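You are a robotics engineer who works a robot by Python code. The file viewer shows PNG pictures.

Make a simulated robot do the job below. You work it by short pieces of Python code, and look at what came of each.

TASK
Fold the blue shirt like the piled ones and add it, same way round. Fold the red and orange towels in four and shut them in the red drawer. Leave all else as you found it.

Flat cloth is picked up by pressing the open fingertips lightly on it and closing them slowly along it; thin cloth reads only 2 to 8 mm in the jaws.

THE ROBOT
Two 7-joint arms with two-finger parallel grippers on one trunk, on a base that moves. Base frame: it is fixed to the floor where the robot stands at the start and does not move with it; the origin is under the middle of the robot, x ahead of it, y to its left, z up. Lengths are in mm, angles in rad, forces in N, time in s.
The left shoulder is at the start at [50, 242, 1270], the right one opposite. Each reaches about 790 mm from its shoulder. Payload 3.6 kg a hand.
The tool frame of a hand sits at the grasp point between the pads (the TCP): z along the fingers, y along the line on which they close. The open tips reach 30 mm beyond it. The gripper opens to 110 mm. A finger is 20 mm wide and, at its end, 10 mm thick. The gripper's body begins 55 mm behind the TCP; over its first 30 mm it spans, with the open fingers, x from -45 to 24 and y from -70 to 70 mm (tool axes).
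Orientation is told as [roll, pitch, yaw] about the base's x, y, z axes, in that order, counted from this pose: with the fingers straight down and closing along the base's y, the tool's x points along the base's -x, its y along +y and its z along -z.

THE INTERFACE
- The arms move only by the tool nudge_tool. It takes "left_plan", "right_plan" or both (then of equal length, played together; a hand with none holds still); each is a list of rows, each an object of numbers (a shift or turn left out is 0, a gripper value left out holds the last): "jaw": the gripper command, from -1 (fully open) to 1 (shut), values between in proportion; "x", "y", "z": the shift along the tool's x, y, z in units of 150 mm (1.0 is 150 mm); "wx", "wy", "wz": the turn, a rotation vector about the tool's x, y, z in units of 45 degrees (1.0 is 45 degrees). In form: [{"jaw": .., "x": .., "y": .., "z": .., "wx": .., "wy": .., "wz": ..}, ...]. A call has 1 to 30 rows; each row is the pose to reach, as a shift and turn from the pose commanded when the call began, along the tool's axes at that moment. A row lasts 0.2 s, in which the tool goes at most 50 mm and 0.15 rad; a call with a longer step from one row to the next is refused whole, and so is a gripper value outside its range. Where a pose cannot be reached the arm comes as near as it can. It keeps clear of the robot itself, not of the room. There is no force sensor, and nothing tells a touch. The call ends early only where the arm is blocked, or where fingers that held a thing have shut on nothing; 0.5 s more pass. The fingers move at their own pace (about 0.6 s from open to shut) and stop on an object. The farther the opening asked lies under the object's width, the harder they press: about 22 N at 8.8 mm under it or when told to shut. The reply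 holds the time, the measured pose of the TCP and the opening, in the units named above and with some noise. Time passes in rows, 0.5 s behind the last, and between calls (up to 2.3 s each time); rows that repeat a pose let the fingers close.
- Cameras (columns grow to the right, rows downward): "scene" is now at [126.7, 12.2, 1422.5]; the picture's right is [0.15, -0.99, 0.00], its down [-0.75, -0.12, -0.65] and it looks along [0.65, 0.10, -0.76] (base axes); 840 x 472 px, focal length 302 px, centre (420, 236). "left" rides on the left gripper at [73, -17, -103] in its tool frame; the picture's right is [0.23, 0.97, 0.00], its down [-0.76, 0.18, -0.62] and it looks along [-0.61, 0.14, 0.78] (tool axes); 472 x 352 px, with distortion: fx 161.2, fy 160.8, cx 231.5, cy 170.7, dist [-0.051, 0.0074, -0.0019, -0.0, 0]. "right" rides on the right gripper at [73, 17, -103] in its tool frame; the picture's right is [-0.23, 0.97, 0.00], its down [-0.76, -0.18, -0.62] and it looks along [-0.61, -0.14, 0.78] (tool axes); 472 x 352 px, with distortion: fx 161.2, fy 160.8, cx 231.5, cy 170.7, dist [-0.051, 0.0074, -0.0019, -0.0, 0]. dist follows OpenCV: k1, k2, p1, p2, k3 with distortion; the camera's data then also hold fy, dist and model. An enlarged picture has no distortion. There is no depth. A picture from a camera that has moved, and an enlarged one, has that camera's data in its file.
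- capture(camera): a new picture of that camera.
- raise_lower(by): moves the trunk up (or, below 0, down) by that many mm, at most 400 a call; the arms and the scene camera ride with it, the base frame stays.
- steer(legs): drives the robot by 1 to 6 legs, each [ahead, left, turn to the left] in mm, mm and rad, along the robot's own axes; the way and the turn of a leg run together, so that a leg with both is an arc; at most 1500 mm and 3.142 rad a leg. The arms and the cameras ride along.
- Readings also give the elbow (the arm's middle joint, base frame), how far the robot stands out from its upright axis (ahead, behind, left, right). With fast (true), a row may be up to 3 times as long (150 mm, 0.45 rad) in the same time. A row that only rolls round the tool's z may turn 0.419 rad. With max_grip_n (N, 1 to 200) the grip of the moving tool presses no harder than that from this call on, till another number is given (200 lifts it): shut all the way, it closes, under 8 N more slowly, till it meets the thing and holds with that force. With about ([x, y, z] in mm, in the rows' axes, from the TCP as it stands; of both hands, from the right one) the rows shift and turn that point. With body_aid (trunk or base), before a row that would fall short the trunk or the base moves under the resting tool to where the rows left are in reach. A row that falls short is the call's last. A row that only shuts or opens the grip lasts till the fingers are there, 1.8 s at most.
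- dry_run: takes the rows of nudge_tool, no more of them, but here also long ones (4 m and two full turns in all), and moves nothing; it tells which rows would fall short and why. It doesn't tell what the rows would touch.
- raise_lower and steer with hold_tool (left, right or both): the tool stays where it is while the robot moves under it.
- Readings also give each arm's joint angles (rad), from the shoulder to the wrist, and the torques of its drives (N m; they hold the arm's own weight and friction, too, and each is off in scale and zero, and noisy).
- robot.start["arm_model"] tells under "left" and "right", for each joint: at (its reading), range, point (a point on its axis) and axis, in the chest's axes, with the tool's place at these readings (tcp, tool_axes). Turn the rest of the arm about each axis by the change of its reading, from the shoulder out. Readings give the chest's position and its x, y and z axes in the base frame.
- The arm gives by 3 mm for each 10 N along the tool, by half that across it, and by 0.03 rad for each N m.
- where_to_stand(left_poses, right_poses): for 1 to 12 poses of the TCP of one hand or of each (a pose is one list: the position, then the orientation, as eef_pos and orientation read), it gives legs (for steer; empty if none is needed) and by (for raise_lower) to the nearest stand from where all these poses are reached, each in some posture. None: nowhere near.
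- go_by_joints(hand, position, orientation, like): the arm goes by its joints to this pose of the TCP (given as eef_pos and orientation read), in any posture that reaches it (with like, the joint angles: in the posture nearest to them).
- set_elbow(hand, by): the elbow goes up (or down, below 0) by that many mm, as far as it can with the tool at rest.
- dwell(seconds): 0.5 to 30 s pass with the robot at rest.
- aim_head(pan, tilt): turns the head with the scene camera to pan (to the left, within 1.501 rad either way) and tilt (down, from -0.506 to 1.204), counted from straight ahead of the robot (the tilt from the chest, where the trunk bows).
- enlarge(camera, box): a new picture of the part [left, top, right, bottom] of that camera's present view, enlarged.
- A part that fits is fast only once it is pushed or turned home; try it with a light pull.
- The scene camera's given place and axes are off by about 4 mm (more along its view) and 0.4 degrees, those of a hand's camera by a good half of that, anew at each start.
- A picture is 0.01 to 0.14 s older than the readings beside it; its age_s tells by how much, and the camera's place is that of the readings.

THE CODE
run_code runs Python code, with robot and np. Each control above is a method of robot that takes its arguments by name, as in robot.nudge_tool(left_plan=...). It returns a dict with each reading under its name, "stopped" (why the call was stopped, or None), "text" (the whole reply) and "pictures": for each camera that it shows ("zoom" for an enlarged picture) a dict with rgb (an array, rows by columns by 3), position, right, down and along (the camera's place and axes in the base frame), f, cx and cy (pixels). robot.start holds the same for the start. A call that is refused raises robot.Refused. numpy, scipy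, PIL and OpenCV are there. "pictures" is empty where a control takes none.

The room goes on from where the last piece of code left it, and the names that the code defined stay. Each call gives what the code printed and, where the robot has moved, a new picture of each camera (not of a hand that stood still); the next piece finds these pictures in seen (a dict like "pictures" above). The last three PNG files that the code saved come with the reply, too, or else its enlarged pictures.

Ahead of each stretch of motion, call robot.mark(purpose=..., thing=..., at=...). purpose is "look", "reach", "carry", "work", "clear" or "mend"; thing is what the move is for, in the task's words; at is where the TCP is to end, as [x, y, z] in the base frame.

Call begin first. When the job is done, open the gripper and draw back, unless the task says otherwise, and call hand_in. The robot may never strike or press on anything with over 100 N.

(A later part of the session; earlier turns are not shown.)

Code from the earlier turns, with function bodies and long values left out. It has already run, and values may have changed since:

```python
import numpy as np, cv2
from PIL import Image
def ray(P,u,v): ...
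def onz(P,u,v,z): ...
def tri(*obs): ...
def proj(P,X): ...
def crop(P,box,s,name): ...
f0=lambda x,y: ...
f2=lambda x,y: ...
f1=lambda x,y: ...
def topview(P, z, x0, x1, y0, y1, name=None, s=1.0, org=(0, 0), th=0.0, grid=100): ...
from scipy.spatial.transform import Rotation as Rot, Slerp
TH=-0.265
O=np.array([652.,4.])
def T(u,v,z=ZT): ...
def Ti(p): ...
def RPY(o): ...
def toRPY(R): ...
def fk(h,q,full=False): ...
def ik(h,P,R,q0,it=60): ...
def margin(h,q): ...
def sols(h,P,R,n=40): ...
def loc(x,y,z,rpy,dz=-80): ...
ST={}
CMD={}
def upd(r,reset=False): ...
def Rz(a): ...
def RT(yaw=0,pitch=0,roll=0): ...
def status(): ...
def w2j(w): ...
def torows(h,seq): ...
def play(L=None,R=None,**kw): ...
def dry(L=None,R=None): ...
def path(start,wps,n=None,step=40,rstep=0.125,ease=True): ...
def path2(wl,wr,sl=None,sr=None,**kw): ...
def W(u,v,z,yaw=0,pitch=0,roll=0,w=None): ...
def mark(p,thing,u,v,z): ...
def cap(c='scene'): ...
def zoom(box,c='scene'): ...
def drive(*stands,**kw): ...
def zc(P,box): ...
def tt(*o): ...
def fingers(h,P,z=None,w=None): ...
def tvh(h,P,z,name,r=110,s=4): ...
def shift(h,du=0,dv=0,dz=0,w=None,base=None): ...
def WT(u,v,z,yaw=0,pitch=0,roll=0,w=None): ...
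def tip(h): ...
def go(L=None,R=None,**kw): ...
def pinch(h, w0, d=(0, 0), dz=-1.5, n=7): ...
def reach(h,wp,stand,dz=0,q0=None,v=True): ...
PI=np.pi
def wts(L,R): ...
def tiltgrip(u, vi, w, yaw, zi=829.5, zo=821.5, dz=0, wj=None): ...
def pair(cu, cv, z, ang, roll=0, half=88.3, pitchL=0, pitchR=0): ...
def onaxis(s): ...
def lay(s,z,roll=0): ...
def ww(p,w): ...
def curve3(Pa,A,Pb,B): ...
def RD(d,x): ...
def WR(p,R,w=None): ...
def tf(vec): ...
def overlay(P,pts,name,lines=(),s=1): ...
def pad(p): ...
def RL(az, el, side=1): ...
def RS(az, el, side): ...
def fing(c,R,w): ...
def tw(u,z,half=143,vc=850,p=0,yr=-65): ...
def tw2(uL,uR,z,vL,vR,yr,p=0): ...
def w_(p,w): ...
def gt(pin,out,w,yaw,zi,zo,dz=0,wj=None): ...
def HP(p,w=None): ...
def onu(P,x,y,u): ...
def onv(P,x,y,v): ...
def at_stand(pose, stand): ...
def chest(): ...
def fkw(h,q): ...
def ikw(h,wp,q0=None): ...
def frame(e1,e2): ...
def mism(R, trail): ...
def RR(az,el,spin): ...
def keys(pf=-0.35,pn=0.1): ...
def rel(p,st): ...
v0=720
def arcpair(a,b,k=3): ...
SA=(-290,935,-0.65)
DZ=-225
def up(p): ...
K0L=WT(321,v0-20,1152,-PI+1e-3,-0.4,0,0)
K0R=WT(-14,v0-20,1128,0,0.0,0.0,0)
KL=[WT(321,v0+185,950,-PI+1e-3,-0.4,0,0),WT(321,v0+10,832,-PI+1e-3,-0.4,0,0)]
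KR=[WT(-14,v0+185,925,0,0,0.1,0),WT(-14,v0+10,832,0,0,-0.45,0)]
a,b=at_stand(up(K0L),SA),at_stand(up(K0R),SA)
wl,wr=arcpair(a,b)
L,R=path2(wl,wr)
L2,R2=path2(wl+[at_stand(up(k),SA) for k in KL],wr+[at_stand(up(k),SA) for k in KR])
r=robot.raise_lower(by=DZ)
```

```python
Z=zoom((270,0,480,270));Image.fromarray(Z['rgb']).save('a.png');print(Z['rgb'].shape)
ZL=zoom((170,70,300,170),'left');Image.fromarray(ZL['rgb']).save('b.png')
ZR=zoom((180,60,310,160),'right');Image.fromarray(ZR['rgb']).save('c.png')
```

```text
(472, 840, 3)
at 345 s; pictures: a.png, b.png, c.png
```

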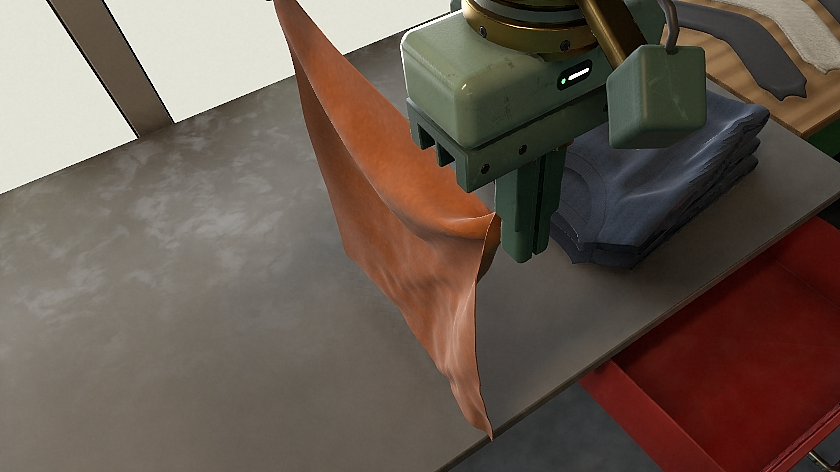

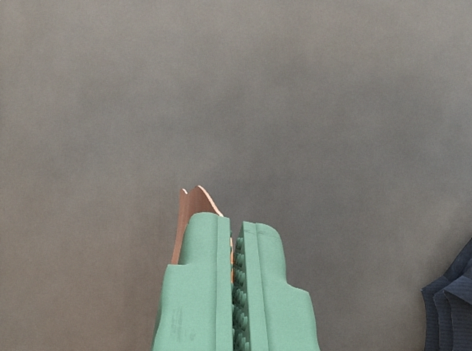

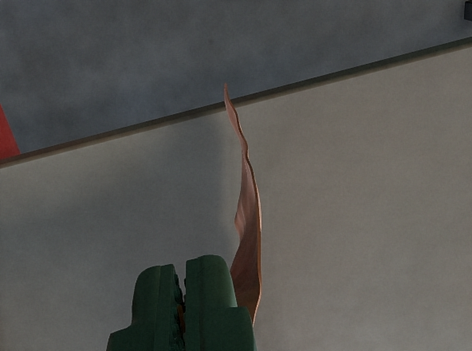

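```python
print(tt((Z,492,440),(ZR,225,83)),tt((Z,345,252),(ZL,184,189)))
print(Ti(onz(Z,600,357,822)),Ti(onz(Z,450,462,822)),Ti(onz(ZR,100,141,822)),Ti(onz(ZR,400,61,822)))
```

```text
(array([-14. , 728.2, 872.1]), [4.2, 4.2]) (array([342.4, 709.2, 844.5]), [2.8, 2.8])
[ 15.74266359 539.98493745 822.        ] [ 15.27607727 771.73885354 822.        ] [  7.40152911 627.46474188 822.        ] [  6.29065712 847.86270359 822.        ]
at 345 s; pictures: none, as the robot has not moved
```

```python
wl=[WT(315,735,1120,-PI+1e-3,-0.4,0,0),WT(313,910,942,-PI+1e-3,-0.3,0,0)]
wr=[WT(-20,735,1086,0,0,0,0),WT(-22,910,908,0,0,0.05,0)]
L,R=path2(wl,wr,step=30)
mark('work','orange towel',304,910,970)
go(L,R)
Z=zoom((180,0,520,330));Image.fromarray(Z['rgb']).save('a.png')
```

```text
DRY: right hand would fall short: row 8, 9, 10, 11, 12 (row 8: the arm would meet the robot's body; short by 13.0 mm and 0.0 rad; the last pose is in reach with the trunk moved by 50.0 mm; with body_aid the robot looks for a place from which the rows are in reach)
Traceback (most recent call last):
  File "code150", line 5, in <module>
    go(L,R)
    ~~^^^^^
  File "code32", line 9, in go
    print('DRY:',r['text']);raise RuntimeError('not in reach; nothing moved')
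                            ^^^^^^^^^^^^^^^^^^^^^^^^^^^^^^^^^^^^^^^^^^^^^^^^^
RuntimeError: not in reach; nothing moved
at 345 s; pictures: scene
```

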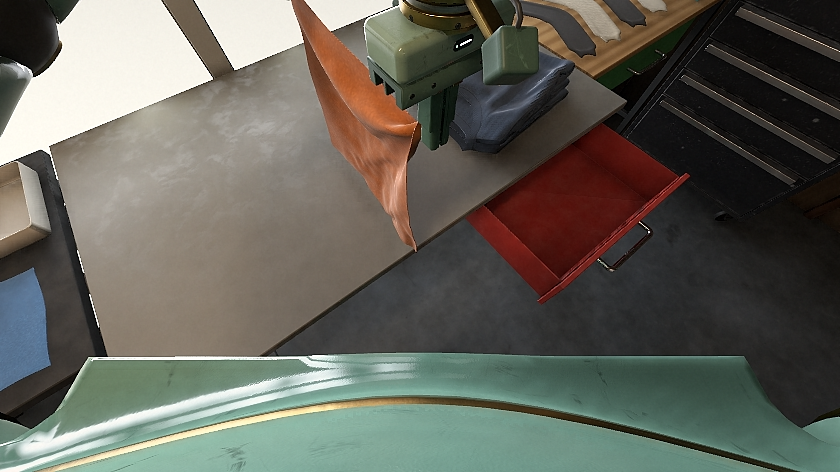

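```python
for p,ro in((0.15,0.2),(0.25,0.3),(0.1,0.45),(0.35,0.2)):
    wr=[WT(-20,735,1086,0,p*.3,ro*.3,0),WT(-22-20*np.sin(p),910+10*ro,910,0,p,ro,0)]
    L,R=path2(wl,wr,step=30);print(p,ro,end=' ');r=dry(L,R)
```

```text
0.15 0.2 dry: every row is in reach
0.25 0.3 dry: every row is in reach
0.1 0.45 dry: every row is in reach
0.35 0.2 dry: every row is in reach
at 345 s; pictures: scene
```

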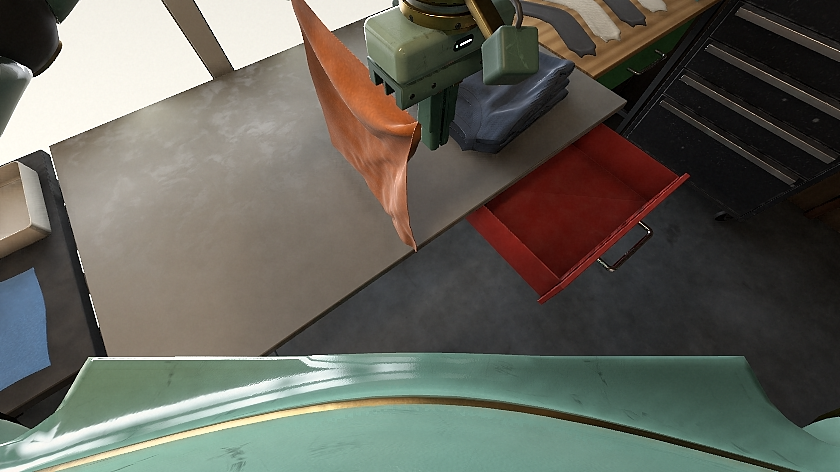

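```python
p,ro=0.17,0.2
wr=[WT(-20,735,1086,0,p*.3,ro*.3,0),WT(-22-20*np.sin(p),910+10*ro,910,0,p,ro,0)]
L,R=path2(wl,wr,step=30)
go(L,R)
Z=zoom((150,0,520,340));Image.fromarray(Z['rgb']).save('a.png')
```

```text
t 348.2 robot uv [-289.  937.] hd -0.658 chest z 1250.7 stopped None
  left uvz [304.4 910.7 969.9] err [ 0.3  0.7 -0.8] w 2.0 q [ 1.13  1.02 -1.19  1.86  1.57 -1.85 -1.1 ] tq [10.94, 5.8, 6.83, 1.69]
  right uvz [-20.3 906.2 938.2] err [ 0.2  0.2 -0.8] w 2.0 q [ 1.65 -0.28 -1.97  1.64  2.11 -1.23  1.52] tq [13.51, -0.08, 4.59, 0.33]
at 349 s; pictures: scene, right, left, a.png
```

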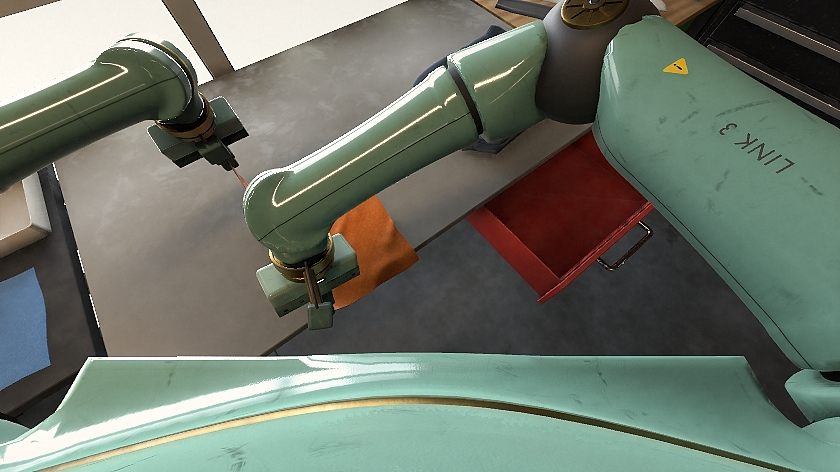

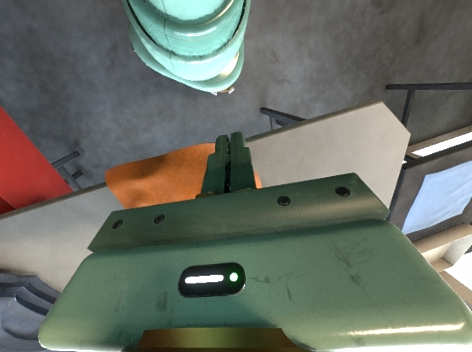

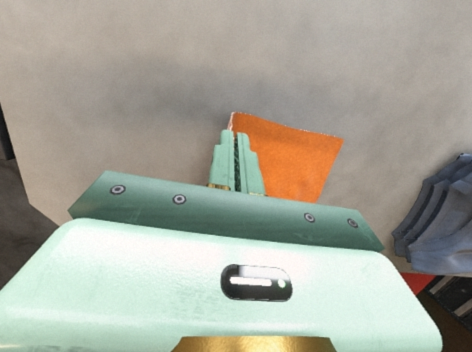

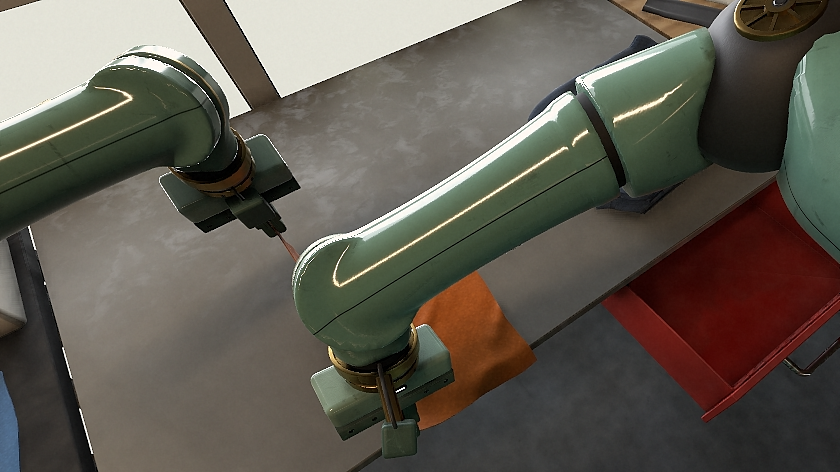

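```python
ZL=zoom((200,85,370,210),'left');Image.fromarray(ZL['rgb']).save('b.png')
ZR=zoom((90,110,270,240),'right');Image.fromarray(ZR['rgb']).save('c.png')
Z=zoom((300,180,450,330));Image.fromarray(Z['rgb']).save('a.png')
PL,PR,PS=seen['left'],seen['right'],seen['scene']
print('far free',Ti(onz(PL,343,139,824)).round(),'far edge',Ti(onz(PL,290,126,824)).round(),Ti(onz(PL,319,201,824)).round())
print('near free',tt((PS,419,259),(PR,105,171)),Ti(onz(PS,375,195,824)).round(),Ti(onz(PS,340,309,815)).round())
```

```text
far free [341. 706. 824.] far edge [340. 809. 824.] [212. 696. 824.]
near free (array([ -8.4, 721.1, 812.9]), [2.7, 2.7]) [173. 707. 824.] [  4. 901. 815.]
at 349 s; pictures: b.png, c.png, a.png
```

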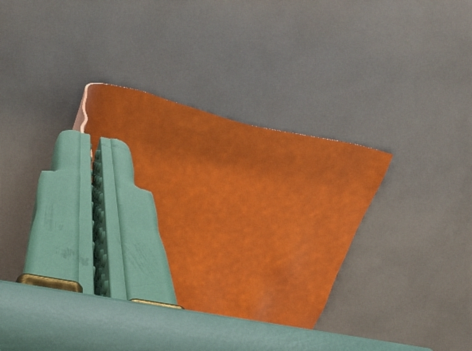

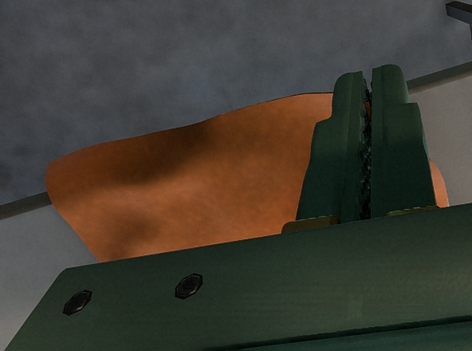

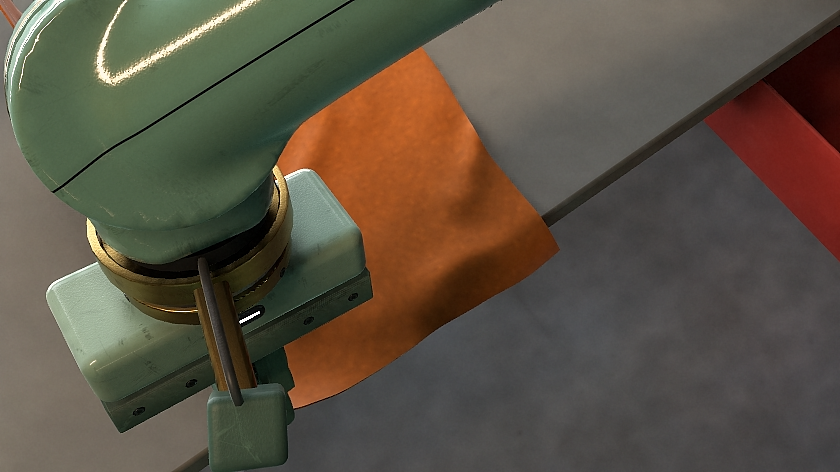

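```python
wl=[WT(322,852,950,-PI+1e-3,-0.35,0,0),WT(331,792,915,-PI+1e-3,-0.4,0.05,0),WT(336,745,866,-PI+1e-3,-0.45,0.1,0),WT(337,728,835,-PI+1e-3,-0.45,0.12,0)]
wr=[WT(-14,852,925,0,0.12,0.05,0),WT(-5,792,896,0,0.05,-0.15,0),WT(0,740,858,0,0,-0.35,0),WT(1,721,836,0,0,-0.45,0)]
L,R=path2(wl,wr,step=30)
mark('work','orange towel',324,724,862)
go(L,R)
Z=zoom((240,70,480,320));Image.fromarray(Z['rgb']).save('a.png')
ZL=zoom((150,70,320,200),'left');Image.fromarray(ZL['rgb']).save('b.png')
ZR=zoom((150,70,350,220),'right');Image.fromarray(ZR['rgb']).save('c.png')
```

```text
t 351.0 robot uv [-289.  937.] hd -0.658 chest z 1250.8 stopped None
  left uvz [324.2 724.8 861.7] err [ 0.1  0.4 -0.1] w 2.0 q [ 1.17  0.25 -1.35  0.92  1.16 -1.65 -1.19] tq [15.32, 0.46, 3.77, 2.32]
  right uvz [  1.4 734.  862.7] err [ 0.4 -0.1 -0.3] w 2.0 q [ 1.53 -0.2  -2.16  1.59  1.78 -1.73  1.8 ] tq [14.05, -0.99, 3.35, -0.41]
at 351 s; pictures: scene, right, left, a.png, b.png, c.png
```

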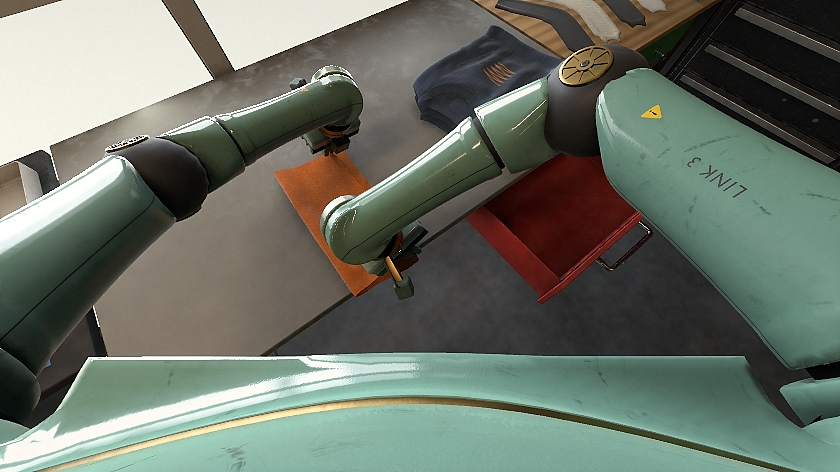

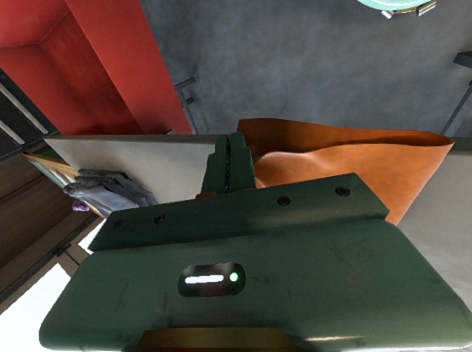

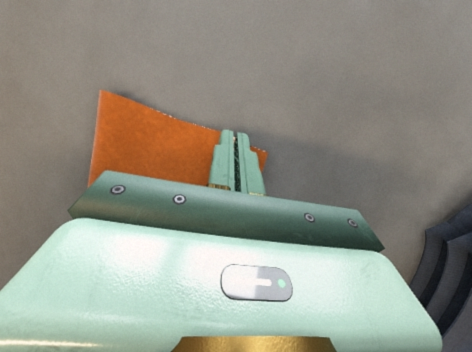

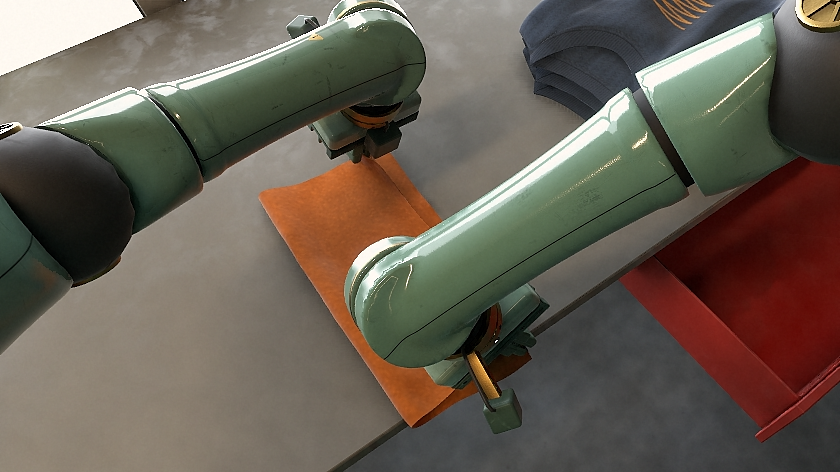

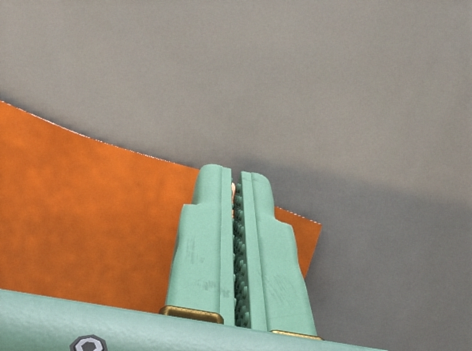

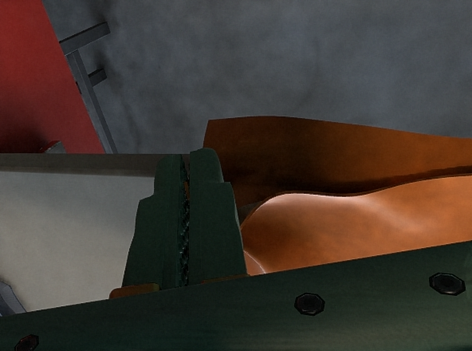

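```python
PLf=lambda u,v,z,w,ro=0.12:WT(u,v,z,-PI+1e-3,-0.45,ro,w)
L=[PLf(336,727,832,0),PLf(335,726,830,0),PLf(335,726,830,20),PLf(335,725,832,22),PLf(335,719,840,22),PLf(333,712,852,22)]
R=[WT(-3,716,834,0,0,-0.55,0),WT(-7,711,832,0,0,-0.65,0),WT(-7,711,832,0,0,-0.65,22),WT(-9,710,832,0,0,-0.65,24),WT(-20,708,834,0,0,-0.65,24),WT(-36,706,840,0,0,-0.62,24)]
l2,r2=path2([WT(300,730,930,-PI+0.3,-0.45,0,30)],[WT(-45,670,900,0.3,-0.1,-0.3,30)],sl=L[-1][:2],sr=R[-1][:2])
mark('clear','orange towel',287,730,957)
go(L+l2,R+r2)
Z=zoom((240,110,460,320));Image.fromarray(Z['rgb']).save('a.png')
```

```text
t 354.2 robot uv [-289.  937.] hd -0.658 chest z 1250.5 stopped None
  left uvz [287.5 729.8 956.2] err [ 0.6 -0.2 -0.8] w 29.7 q [ 1.2   0.44 -1.23  1.44  1.34 -1.98 -0.65] tq [15.99, 0.82, 5.75, 2.7]
  right uvz [-47.  678.7 928.1] err [ 0.9 -0.2 -0.4] w 29.9 q [ 1.48  0.27 -1.88  2.06  1.67 -1.95  1.57] tq [14.75, -0.7, 4.27, 0.9]
at 354 s; pictures: scene, right, left, a.png
```

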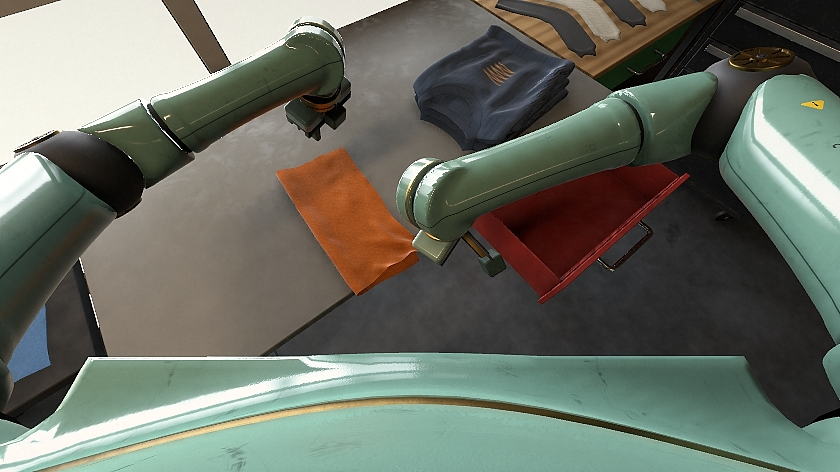

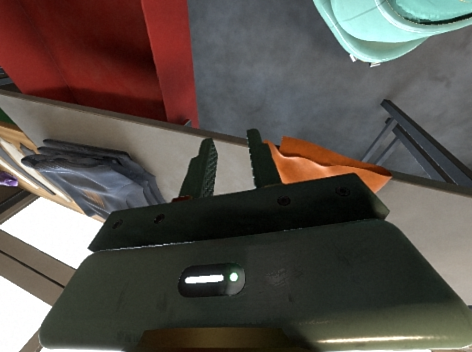

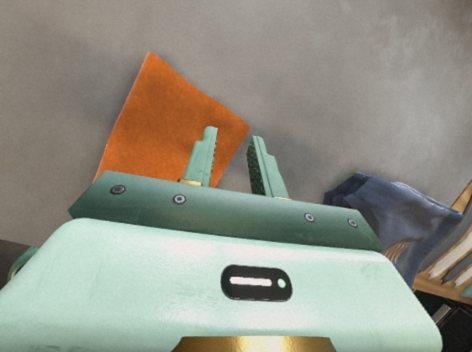

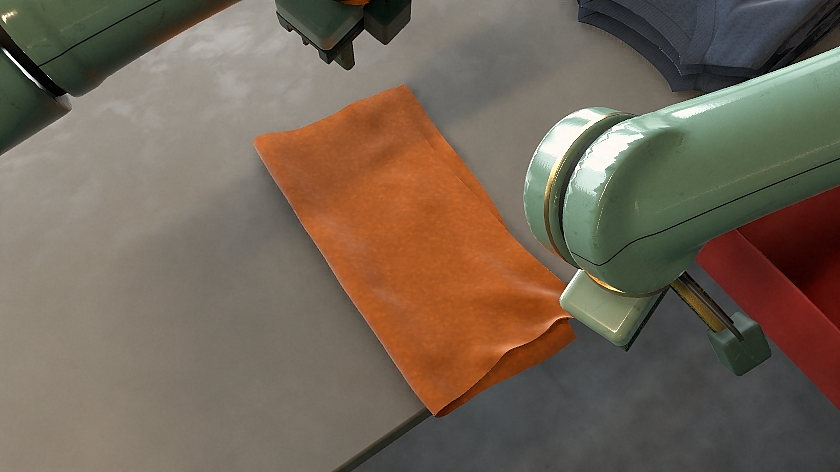

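```python
Z=zoom((340,225,440,305));Image.fromarray(Z['rgb']).save('a.png')
ZR=zoom((245,110,405,210),'right');Image.fromarray(ZR['rgb']).resize((944,702),Image.BICUBIC).save('b.png')
S=cap();topview(S,826,-80,400,620,960,'c.png',s=2,org=O,th=TH,grid=20)
```

```text
at 354 s; pictures: a.png, b.png, c.png
```

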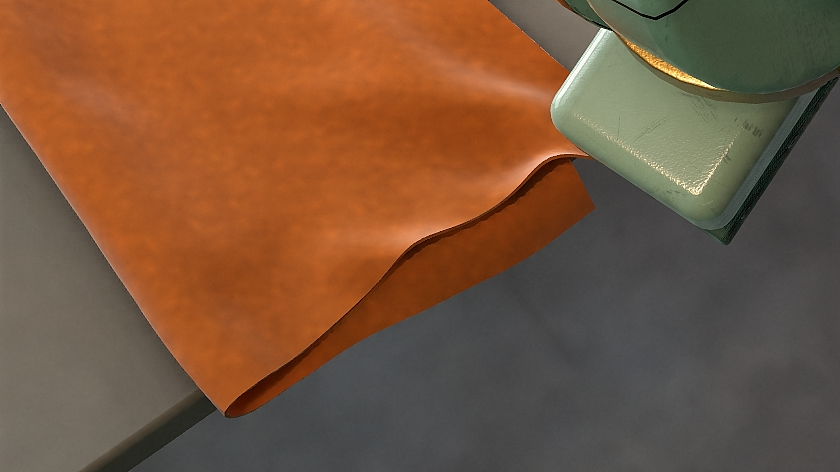

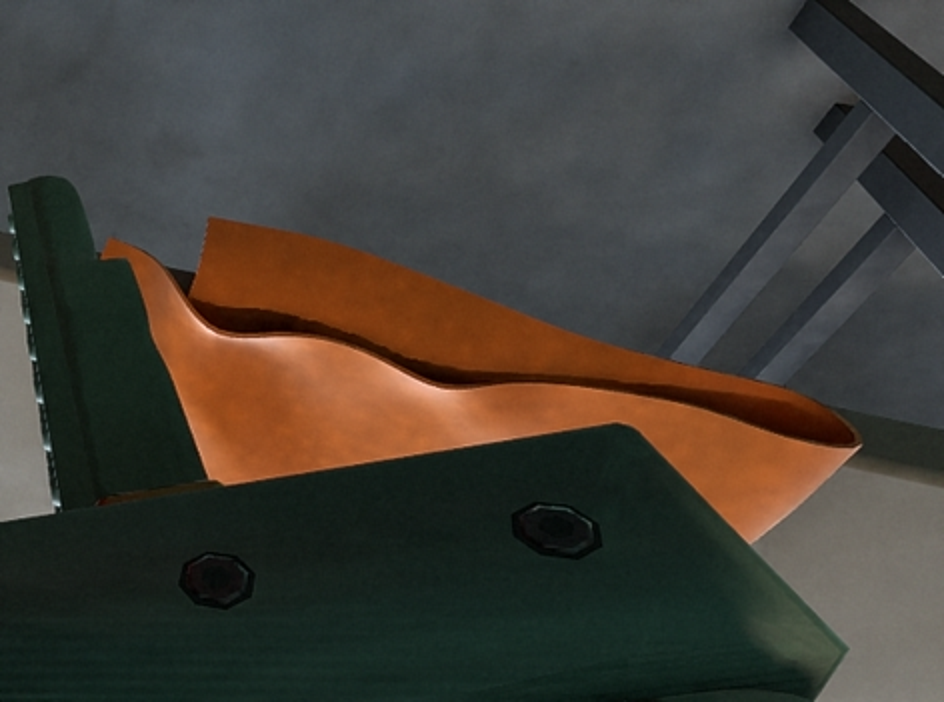

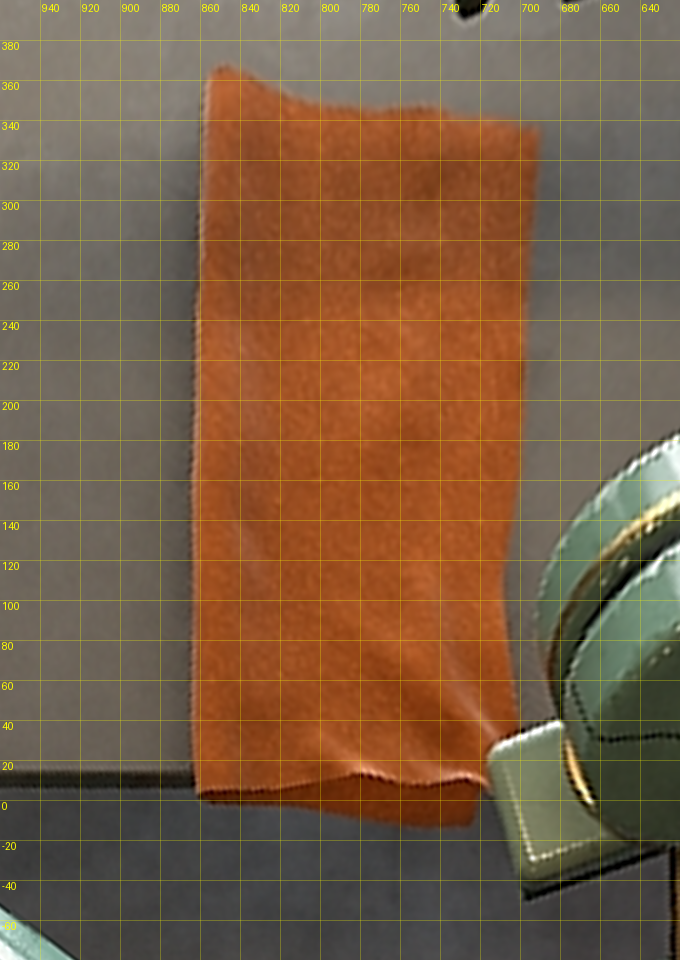

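```python
h2=lambda x,y:(x/2,y/2)
print('low corner',tt((Z,594,208),(ZR,*h2(210,217))),'closed',tt((Z,226,415),(ZR,*h2(861,444))),'bump',tt((Z,415,242),(ZR,*h2(445,388))),'bump2',tt((Z,555,158),(ZR,*h2(215,332))))
print('top corner',[onz(ZR,*h2(108,238),z) and 0 for z in()] ,[Ti(onz(ZR,*h2(108,238),z)).round() for z in(820,826,832)])
SB=(-400,790,0)
def RE(h,el,az=0): # fingers toward +u, el below horizontal, camera outward
    return RS(az,el,-1 if h=='left' else 1)
for h,v,az in(('left',850,-0.25),('right',730,0.25)):
    for el in(.5,.7):
        R_=RE(h,el,az);print(h,el,tf(R_[:,1]).round(2),reach(h,WR((15,v,815),R_),SB,-22,[.5,.7,-1.2,2,1.6,-1.2,0]))
```

```text
low corner (array([ -5.5, 719. , 798.8]), [2.0, 2.0]) closed (array([-8.000e-01,  8.616e+02,  8.311e+02]), [1.6, 1.6]) bump (array([ 10.4, 781.3, 829.6]), [2.5, 2.5]) bump2 (array([  7. , 726.2, 830.7]), [1.6, 1.6])
top corner [] [array([ -8., 696., 820.]), array([-12., 696., 826.]), array([-15., 696., 832.])]
left 0.5 [ 0.46 -0.12  0.88] (array([ 0.4 ,  0.54, -1.35,  1.9 , -0.29, -1.25,  0.21]), 0, 397)
left 0.7 [ 0.62 -0.16  0.76] (array([ 0.55,  0.55, -1.41,  1.96,  0.12, -1.41,  0.15]), 0, 382)
right 0.5 [-0.46 -0.12 -0.88] (array([ 0.4 ,  0.54, -1.35,  1.9 , -0.29, -1.25,  0.2 ]), 0, 397)
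right 0.7 [-0.62 -0.16 -0.76] (array([ 0.55,  0.54, -1.41,  1.96,  0.12, -1.41,  0.15]), 0, 382)
at 354 s; pictures: none, as the robot has not moved
```

```python
SB=(-450,790,0);EL=0.3
RLh,RRh=RE('left',EL,-0.25),RE('right',EL,0.25)
def UP(h,u,v,z,w,R=None,wj=None):
    # pose by the inner tip edge of the upper finger
    R=(RLh if h=='left' else RRh) if R is None else R;n=R[:,1]*np.sign(R[2,1])
    return (T(u,v,z)-n*w/2-30*R[:,2],R,w if wj is None else wj)
preL,preR=UP('left',-35,858,838,56),UP('right',-35,720,838,56)
L,R=path2([at_stand(WR((-20,900,905),RE('left',0.8,-0.35),56),SB),at_stand(preL,SB)],[at_stand(WR((-70,710,860),RE('right',0.7,0.3),56),SB),at_stand(preR,SB)])
r=dry(L,R)
```

```text
dry: every row is in reach
at 354 s; pictures: scene
```

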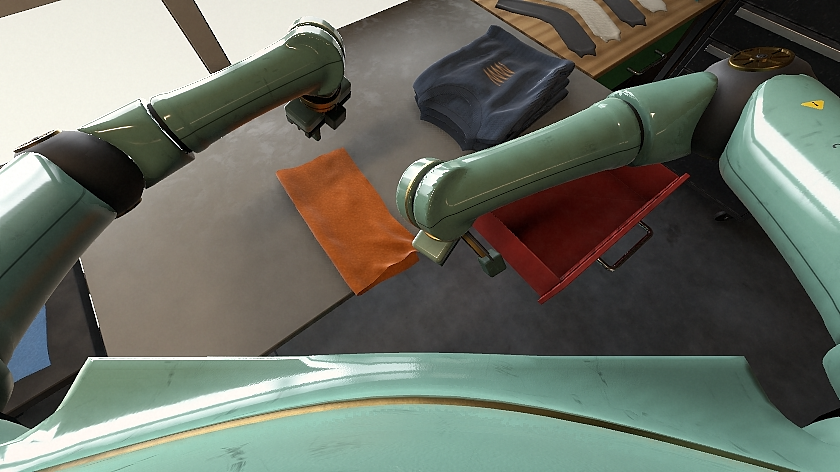

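```python
mark('reach','orange towel',-72,865,820)
drive(SB)
L,R=path2([WR((-20,900,905),RE('left',0.8,-0.35),56),preL],[WR((-70,710,860),RE('right',0.7,0.3),56),preR])
go(L,R);print(ST['left_elbow'],ST['right_elbow'])
Z=zoom((340,170,500,290));Image.fromarray(Z['rgb']).save('a.png')
ZL=zoom((130,50,340,200),'left');Image.fromarray(ZL['rgb']).resize((944,702),Image.BICUBIC).save('b.png')
ZR=zoom((130,50,340,200),'right');Image.fromarray(ZR['rgb']).resize((944,702),Image.BICUBIC).save('c.png')
```

```text
legs [[-106.44, -194.78, 0.66]]
t 356.7 robot uv [-450.  788.] hd 0.017 chest z 1250.3 stopped None
  left uvz [132.7 986.3 956.3] err [0. 0. 0.] w 29.7 q [ 1.2   0.44 -1.24  1.44  1.34 -1.98 -0.65] tq [15.56, 0.42, 5.66, 2.72]
  right uvz [-97.  738.3 927.7] err [0. 0. 0.] w 29.9 q [ 1.48  0.27 -1.88  2.06  1.67 -1.95  1.57] tq [15.52, -0.06, 4.55, 1.03]
t 360.1 robot uv [-450.  788.] hd 0.017 chest z 1250.7 stopped None
  left uvz [-70.9 866.7 820.2] err [-0.1 -0.4  0.1] w 55.9 q [ 0.35  0.55 -1.4   1.8  -0.7  -1.2   0.45] tq [4.94, 1.89, 2.56, 6.16]
  right uvz [-71.  711.  820.7] err [-0.2  0.2  0.6] w 55.9 q [ 0.98  0.42 -2.24  1.82 -0.1  -1.86  1.16] tq [10.62, -0.45, 2.52, 2.96]
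[645.0, 1219.0, 978.0] [603.0, 478.9, 1049.0]
at 360 s; pictures: scene, right, left, a.png, b.png, c.png
```

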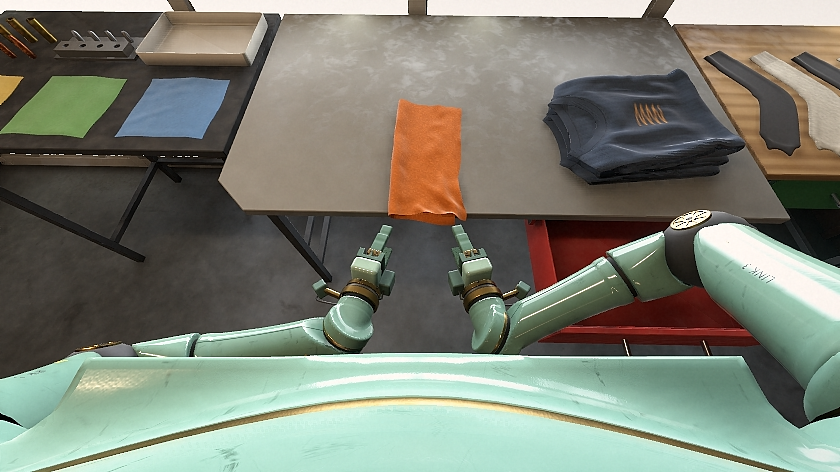

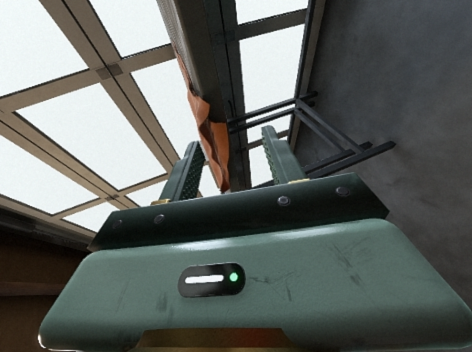

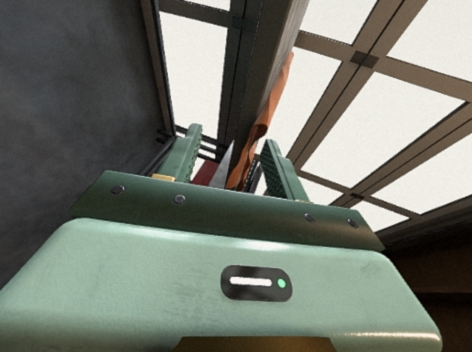

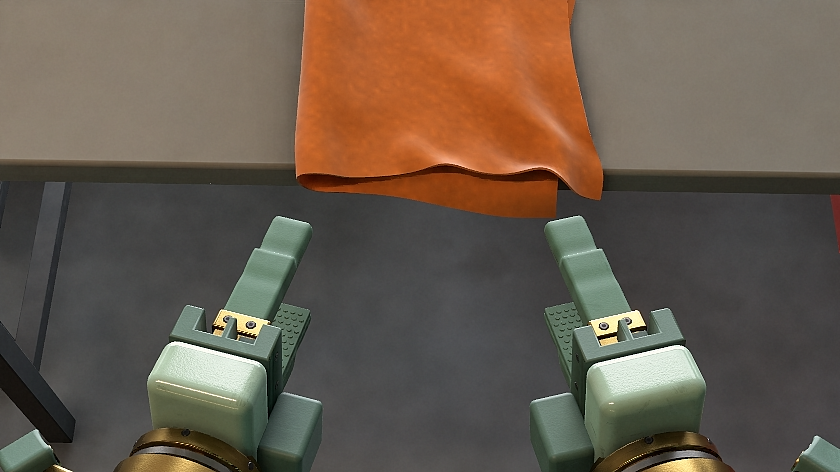

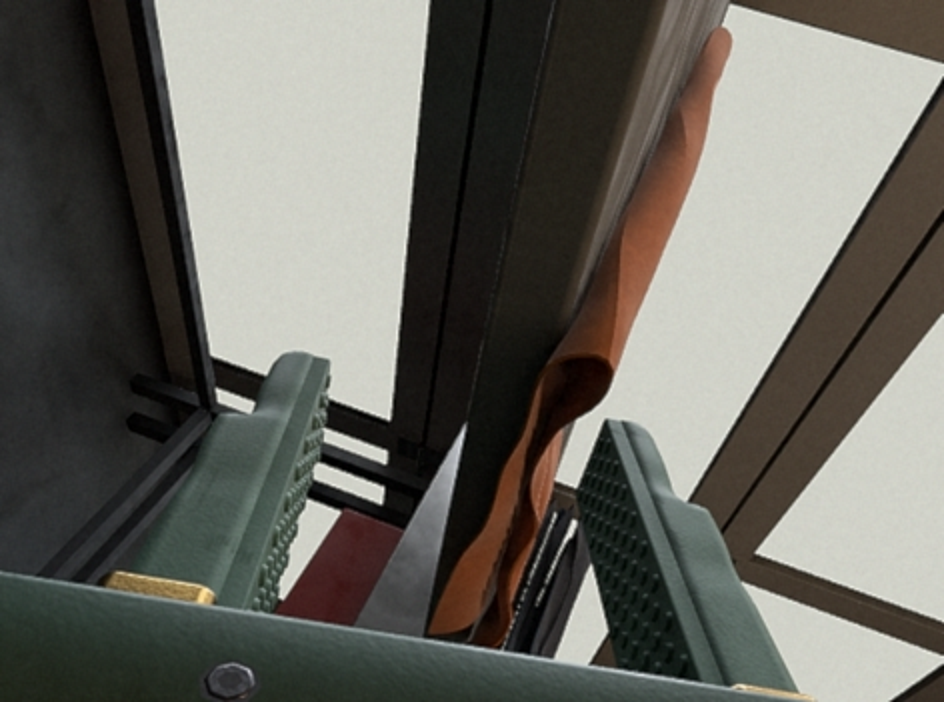

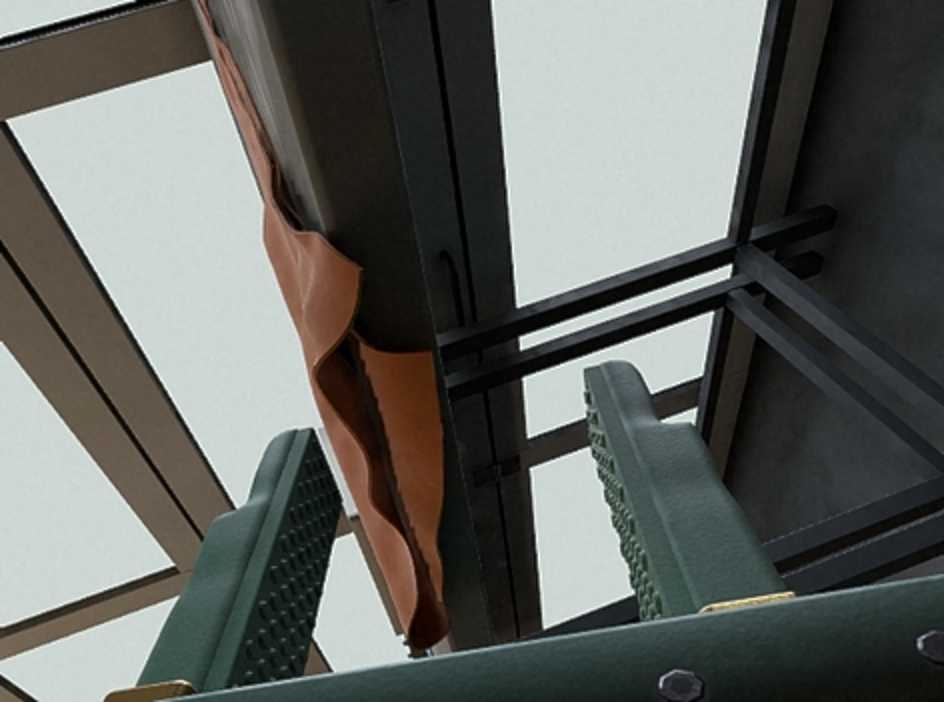

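```python
status();print(tip('left'),tip('right'))
h2=lambda x,y:(x/2,y/2)
print('closed',tt((Z,298,178),(ZL,*h2(608,372))))
print('low corner',tt((Z,556,217),(ZR,*h2(433,351))),'top corner',tt((Z,601,199),(ZR,*h2(361,267))),'arch',tt((Z,545,169),(ZR,*h2(313,372))))
for P,name,h in((ZL,'a.png','left'),(ZR,'b.png','right')):
    lines=[[(13,v,822) for v in range(560,1000,20)],[(13,v,800) for v in range(560,1000,20)]]+[[tuple(Ti(p)) for p in list(F)+[F[0]]] for F in fingers(h,P)]
    overlay(P,{},name,lines=lines,s=2)
lines=[[(13,v,822) for v in range(560,1000,20)]]+[[tuple(Ti(p)) for p in list(F)+[F[0]]] for h in('left','right') for F in fingers(h,Z)]
overlay(Z,{},'c.png',lines=lines,s=1)
```

```text
t 360.1 robot uv [-450.  788.] hd 0.017 chest z 1250.7 stopped None
  left uvz [-70.9 866.7 820.2] err [-0.1 -0.4  0.1] w 55.9 q [ 0.35  0.55 -1.4   1.8  -0.7  -1.2   0.45] tq [4.94, 1.89, 2.56, 6.16]
  right uvz [-71.  711.  820.7] err [-0.2  0.2  0.6] w 55.9 q [ 0.98  0.42 -2.24  1.82 -0.1  -1.86  1.16] tq [10.62, -0.45, 2.52, 2.96]
[-43.1131511  859.686588   811.22569525] [-43.24126617 718.18903203 811.86891526]
closed (array([ -1.7, 861.4, 837. ]), [0.1, 0.1])
low corner (array([ -6. , 720.4, 805.2]), [0.2, 0.2]) top corner (array([-5.000e-01,  6.966e+02,  8.165e+02]), [0.1, 0.1]) arch (array([  8.8, 727.2, 834.5]), [1.8, 1.8])
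at 360 s; pictures: a.png, b.png, c.png
```

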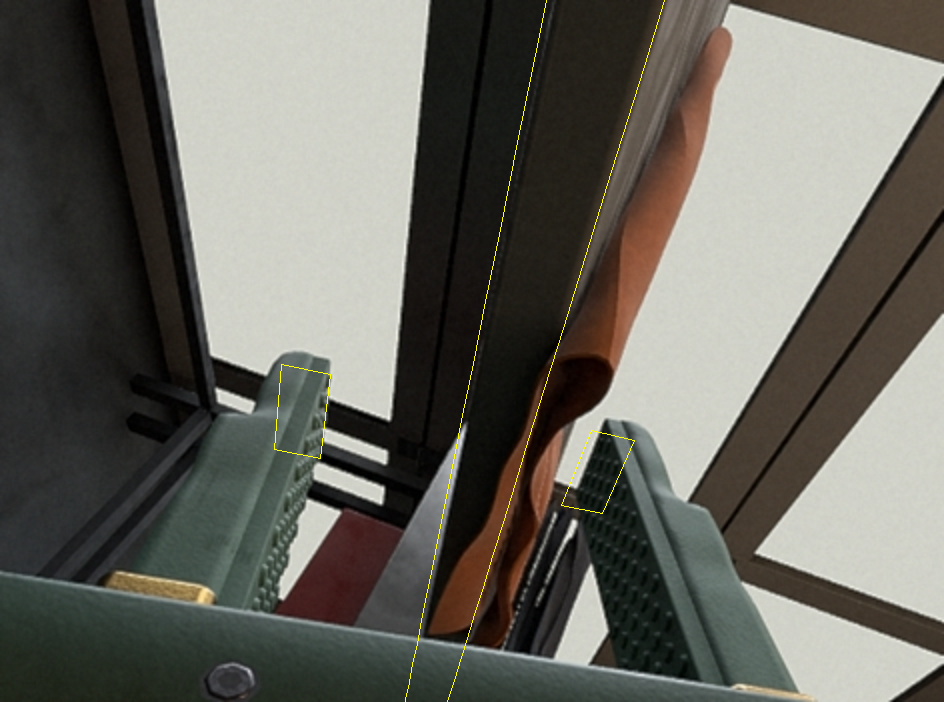

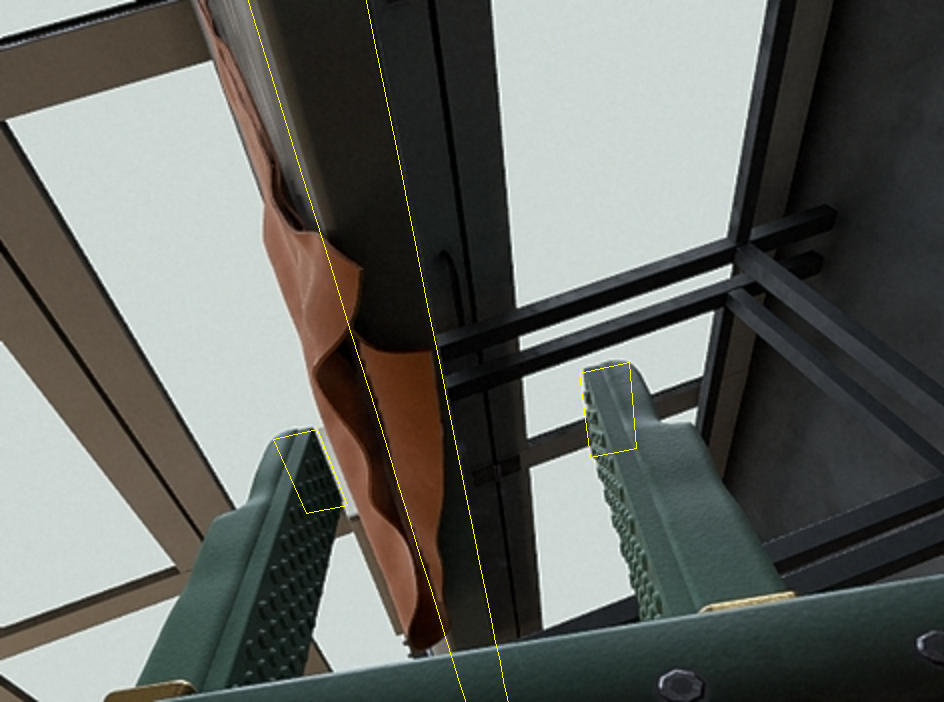

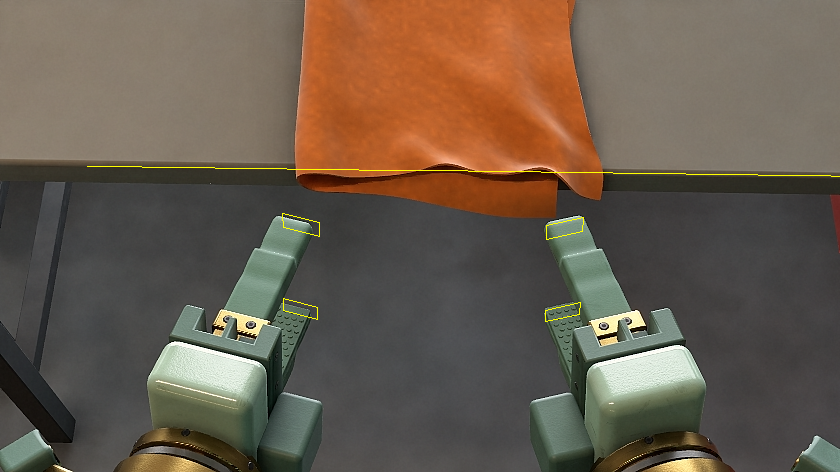

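```python
def seq(h,v,u1):
    k=-0.25 if h=='left' else 0.25
    P=lambda u,z,w:UP(h,u,v,z,w)
    return [UP(h,-12,v-k*30,842,56),UP(h,16,v-k*12,842,56),P(u1-4,841,56),P(u1,836,50),P(u1,828,42),P(u1,824.5,38),P(u1,824,38),P(u1-7,824,38),P(u1-17,824,38),P(u1-27,824,38),P(5,824.5,36),P(3,825,34)]
L,R=seq('left',848,36),seq('right',734,42)
mark('reach','orange towel',-30,855,817)
go(L,R)
Z=zoom((340,170,500,290));Image.fromarray(Z['rgb']).save('a.png')
ZL=zoom((150,70,320,200),'left');Image.fromarray(ZL['rgb']).resize((944,702),Image.BICUBIC).save('b.png')
ZR=zoom((150,70,320,200),'right');Image.fromarray(ZR['rgb']).resize((944,702),Image.BICUBIC).save('c.png')
```

```text
t 363.0 robot uv [-450.  788.] hd 0.017 chest z 1250.2 stopped None
  left uvz [-29.5 857.1 817.9] err [0.1 0.8 0.3] w 34.8 q [ 0.42  0.49 -1.38  1.7  -0.65 -1.13  0.44] tq [5.69, 0.93, 3.05, 6.22]
  right uvz [-29.6 726.1 817.6] err [ 0.   0.4 -0. ] w 33.7 q [ 1.    0.39 -2.17  1.71 -0.13 -1.7   1.08] tq [12.86, 0.57, 2.9, 2.65]
at 363 s; pictures: scene, right, left, a.png, b.png, c.png
```

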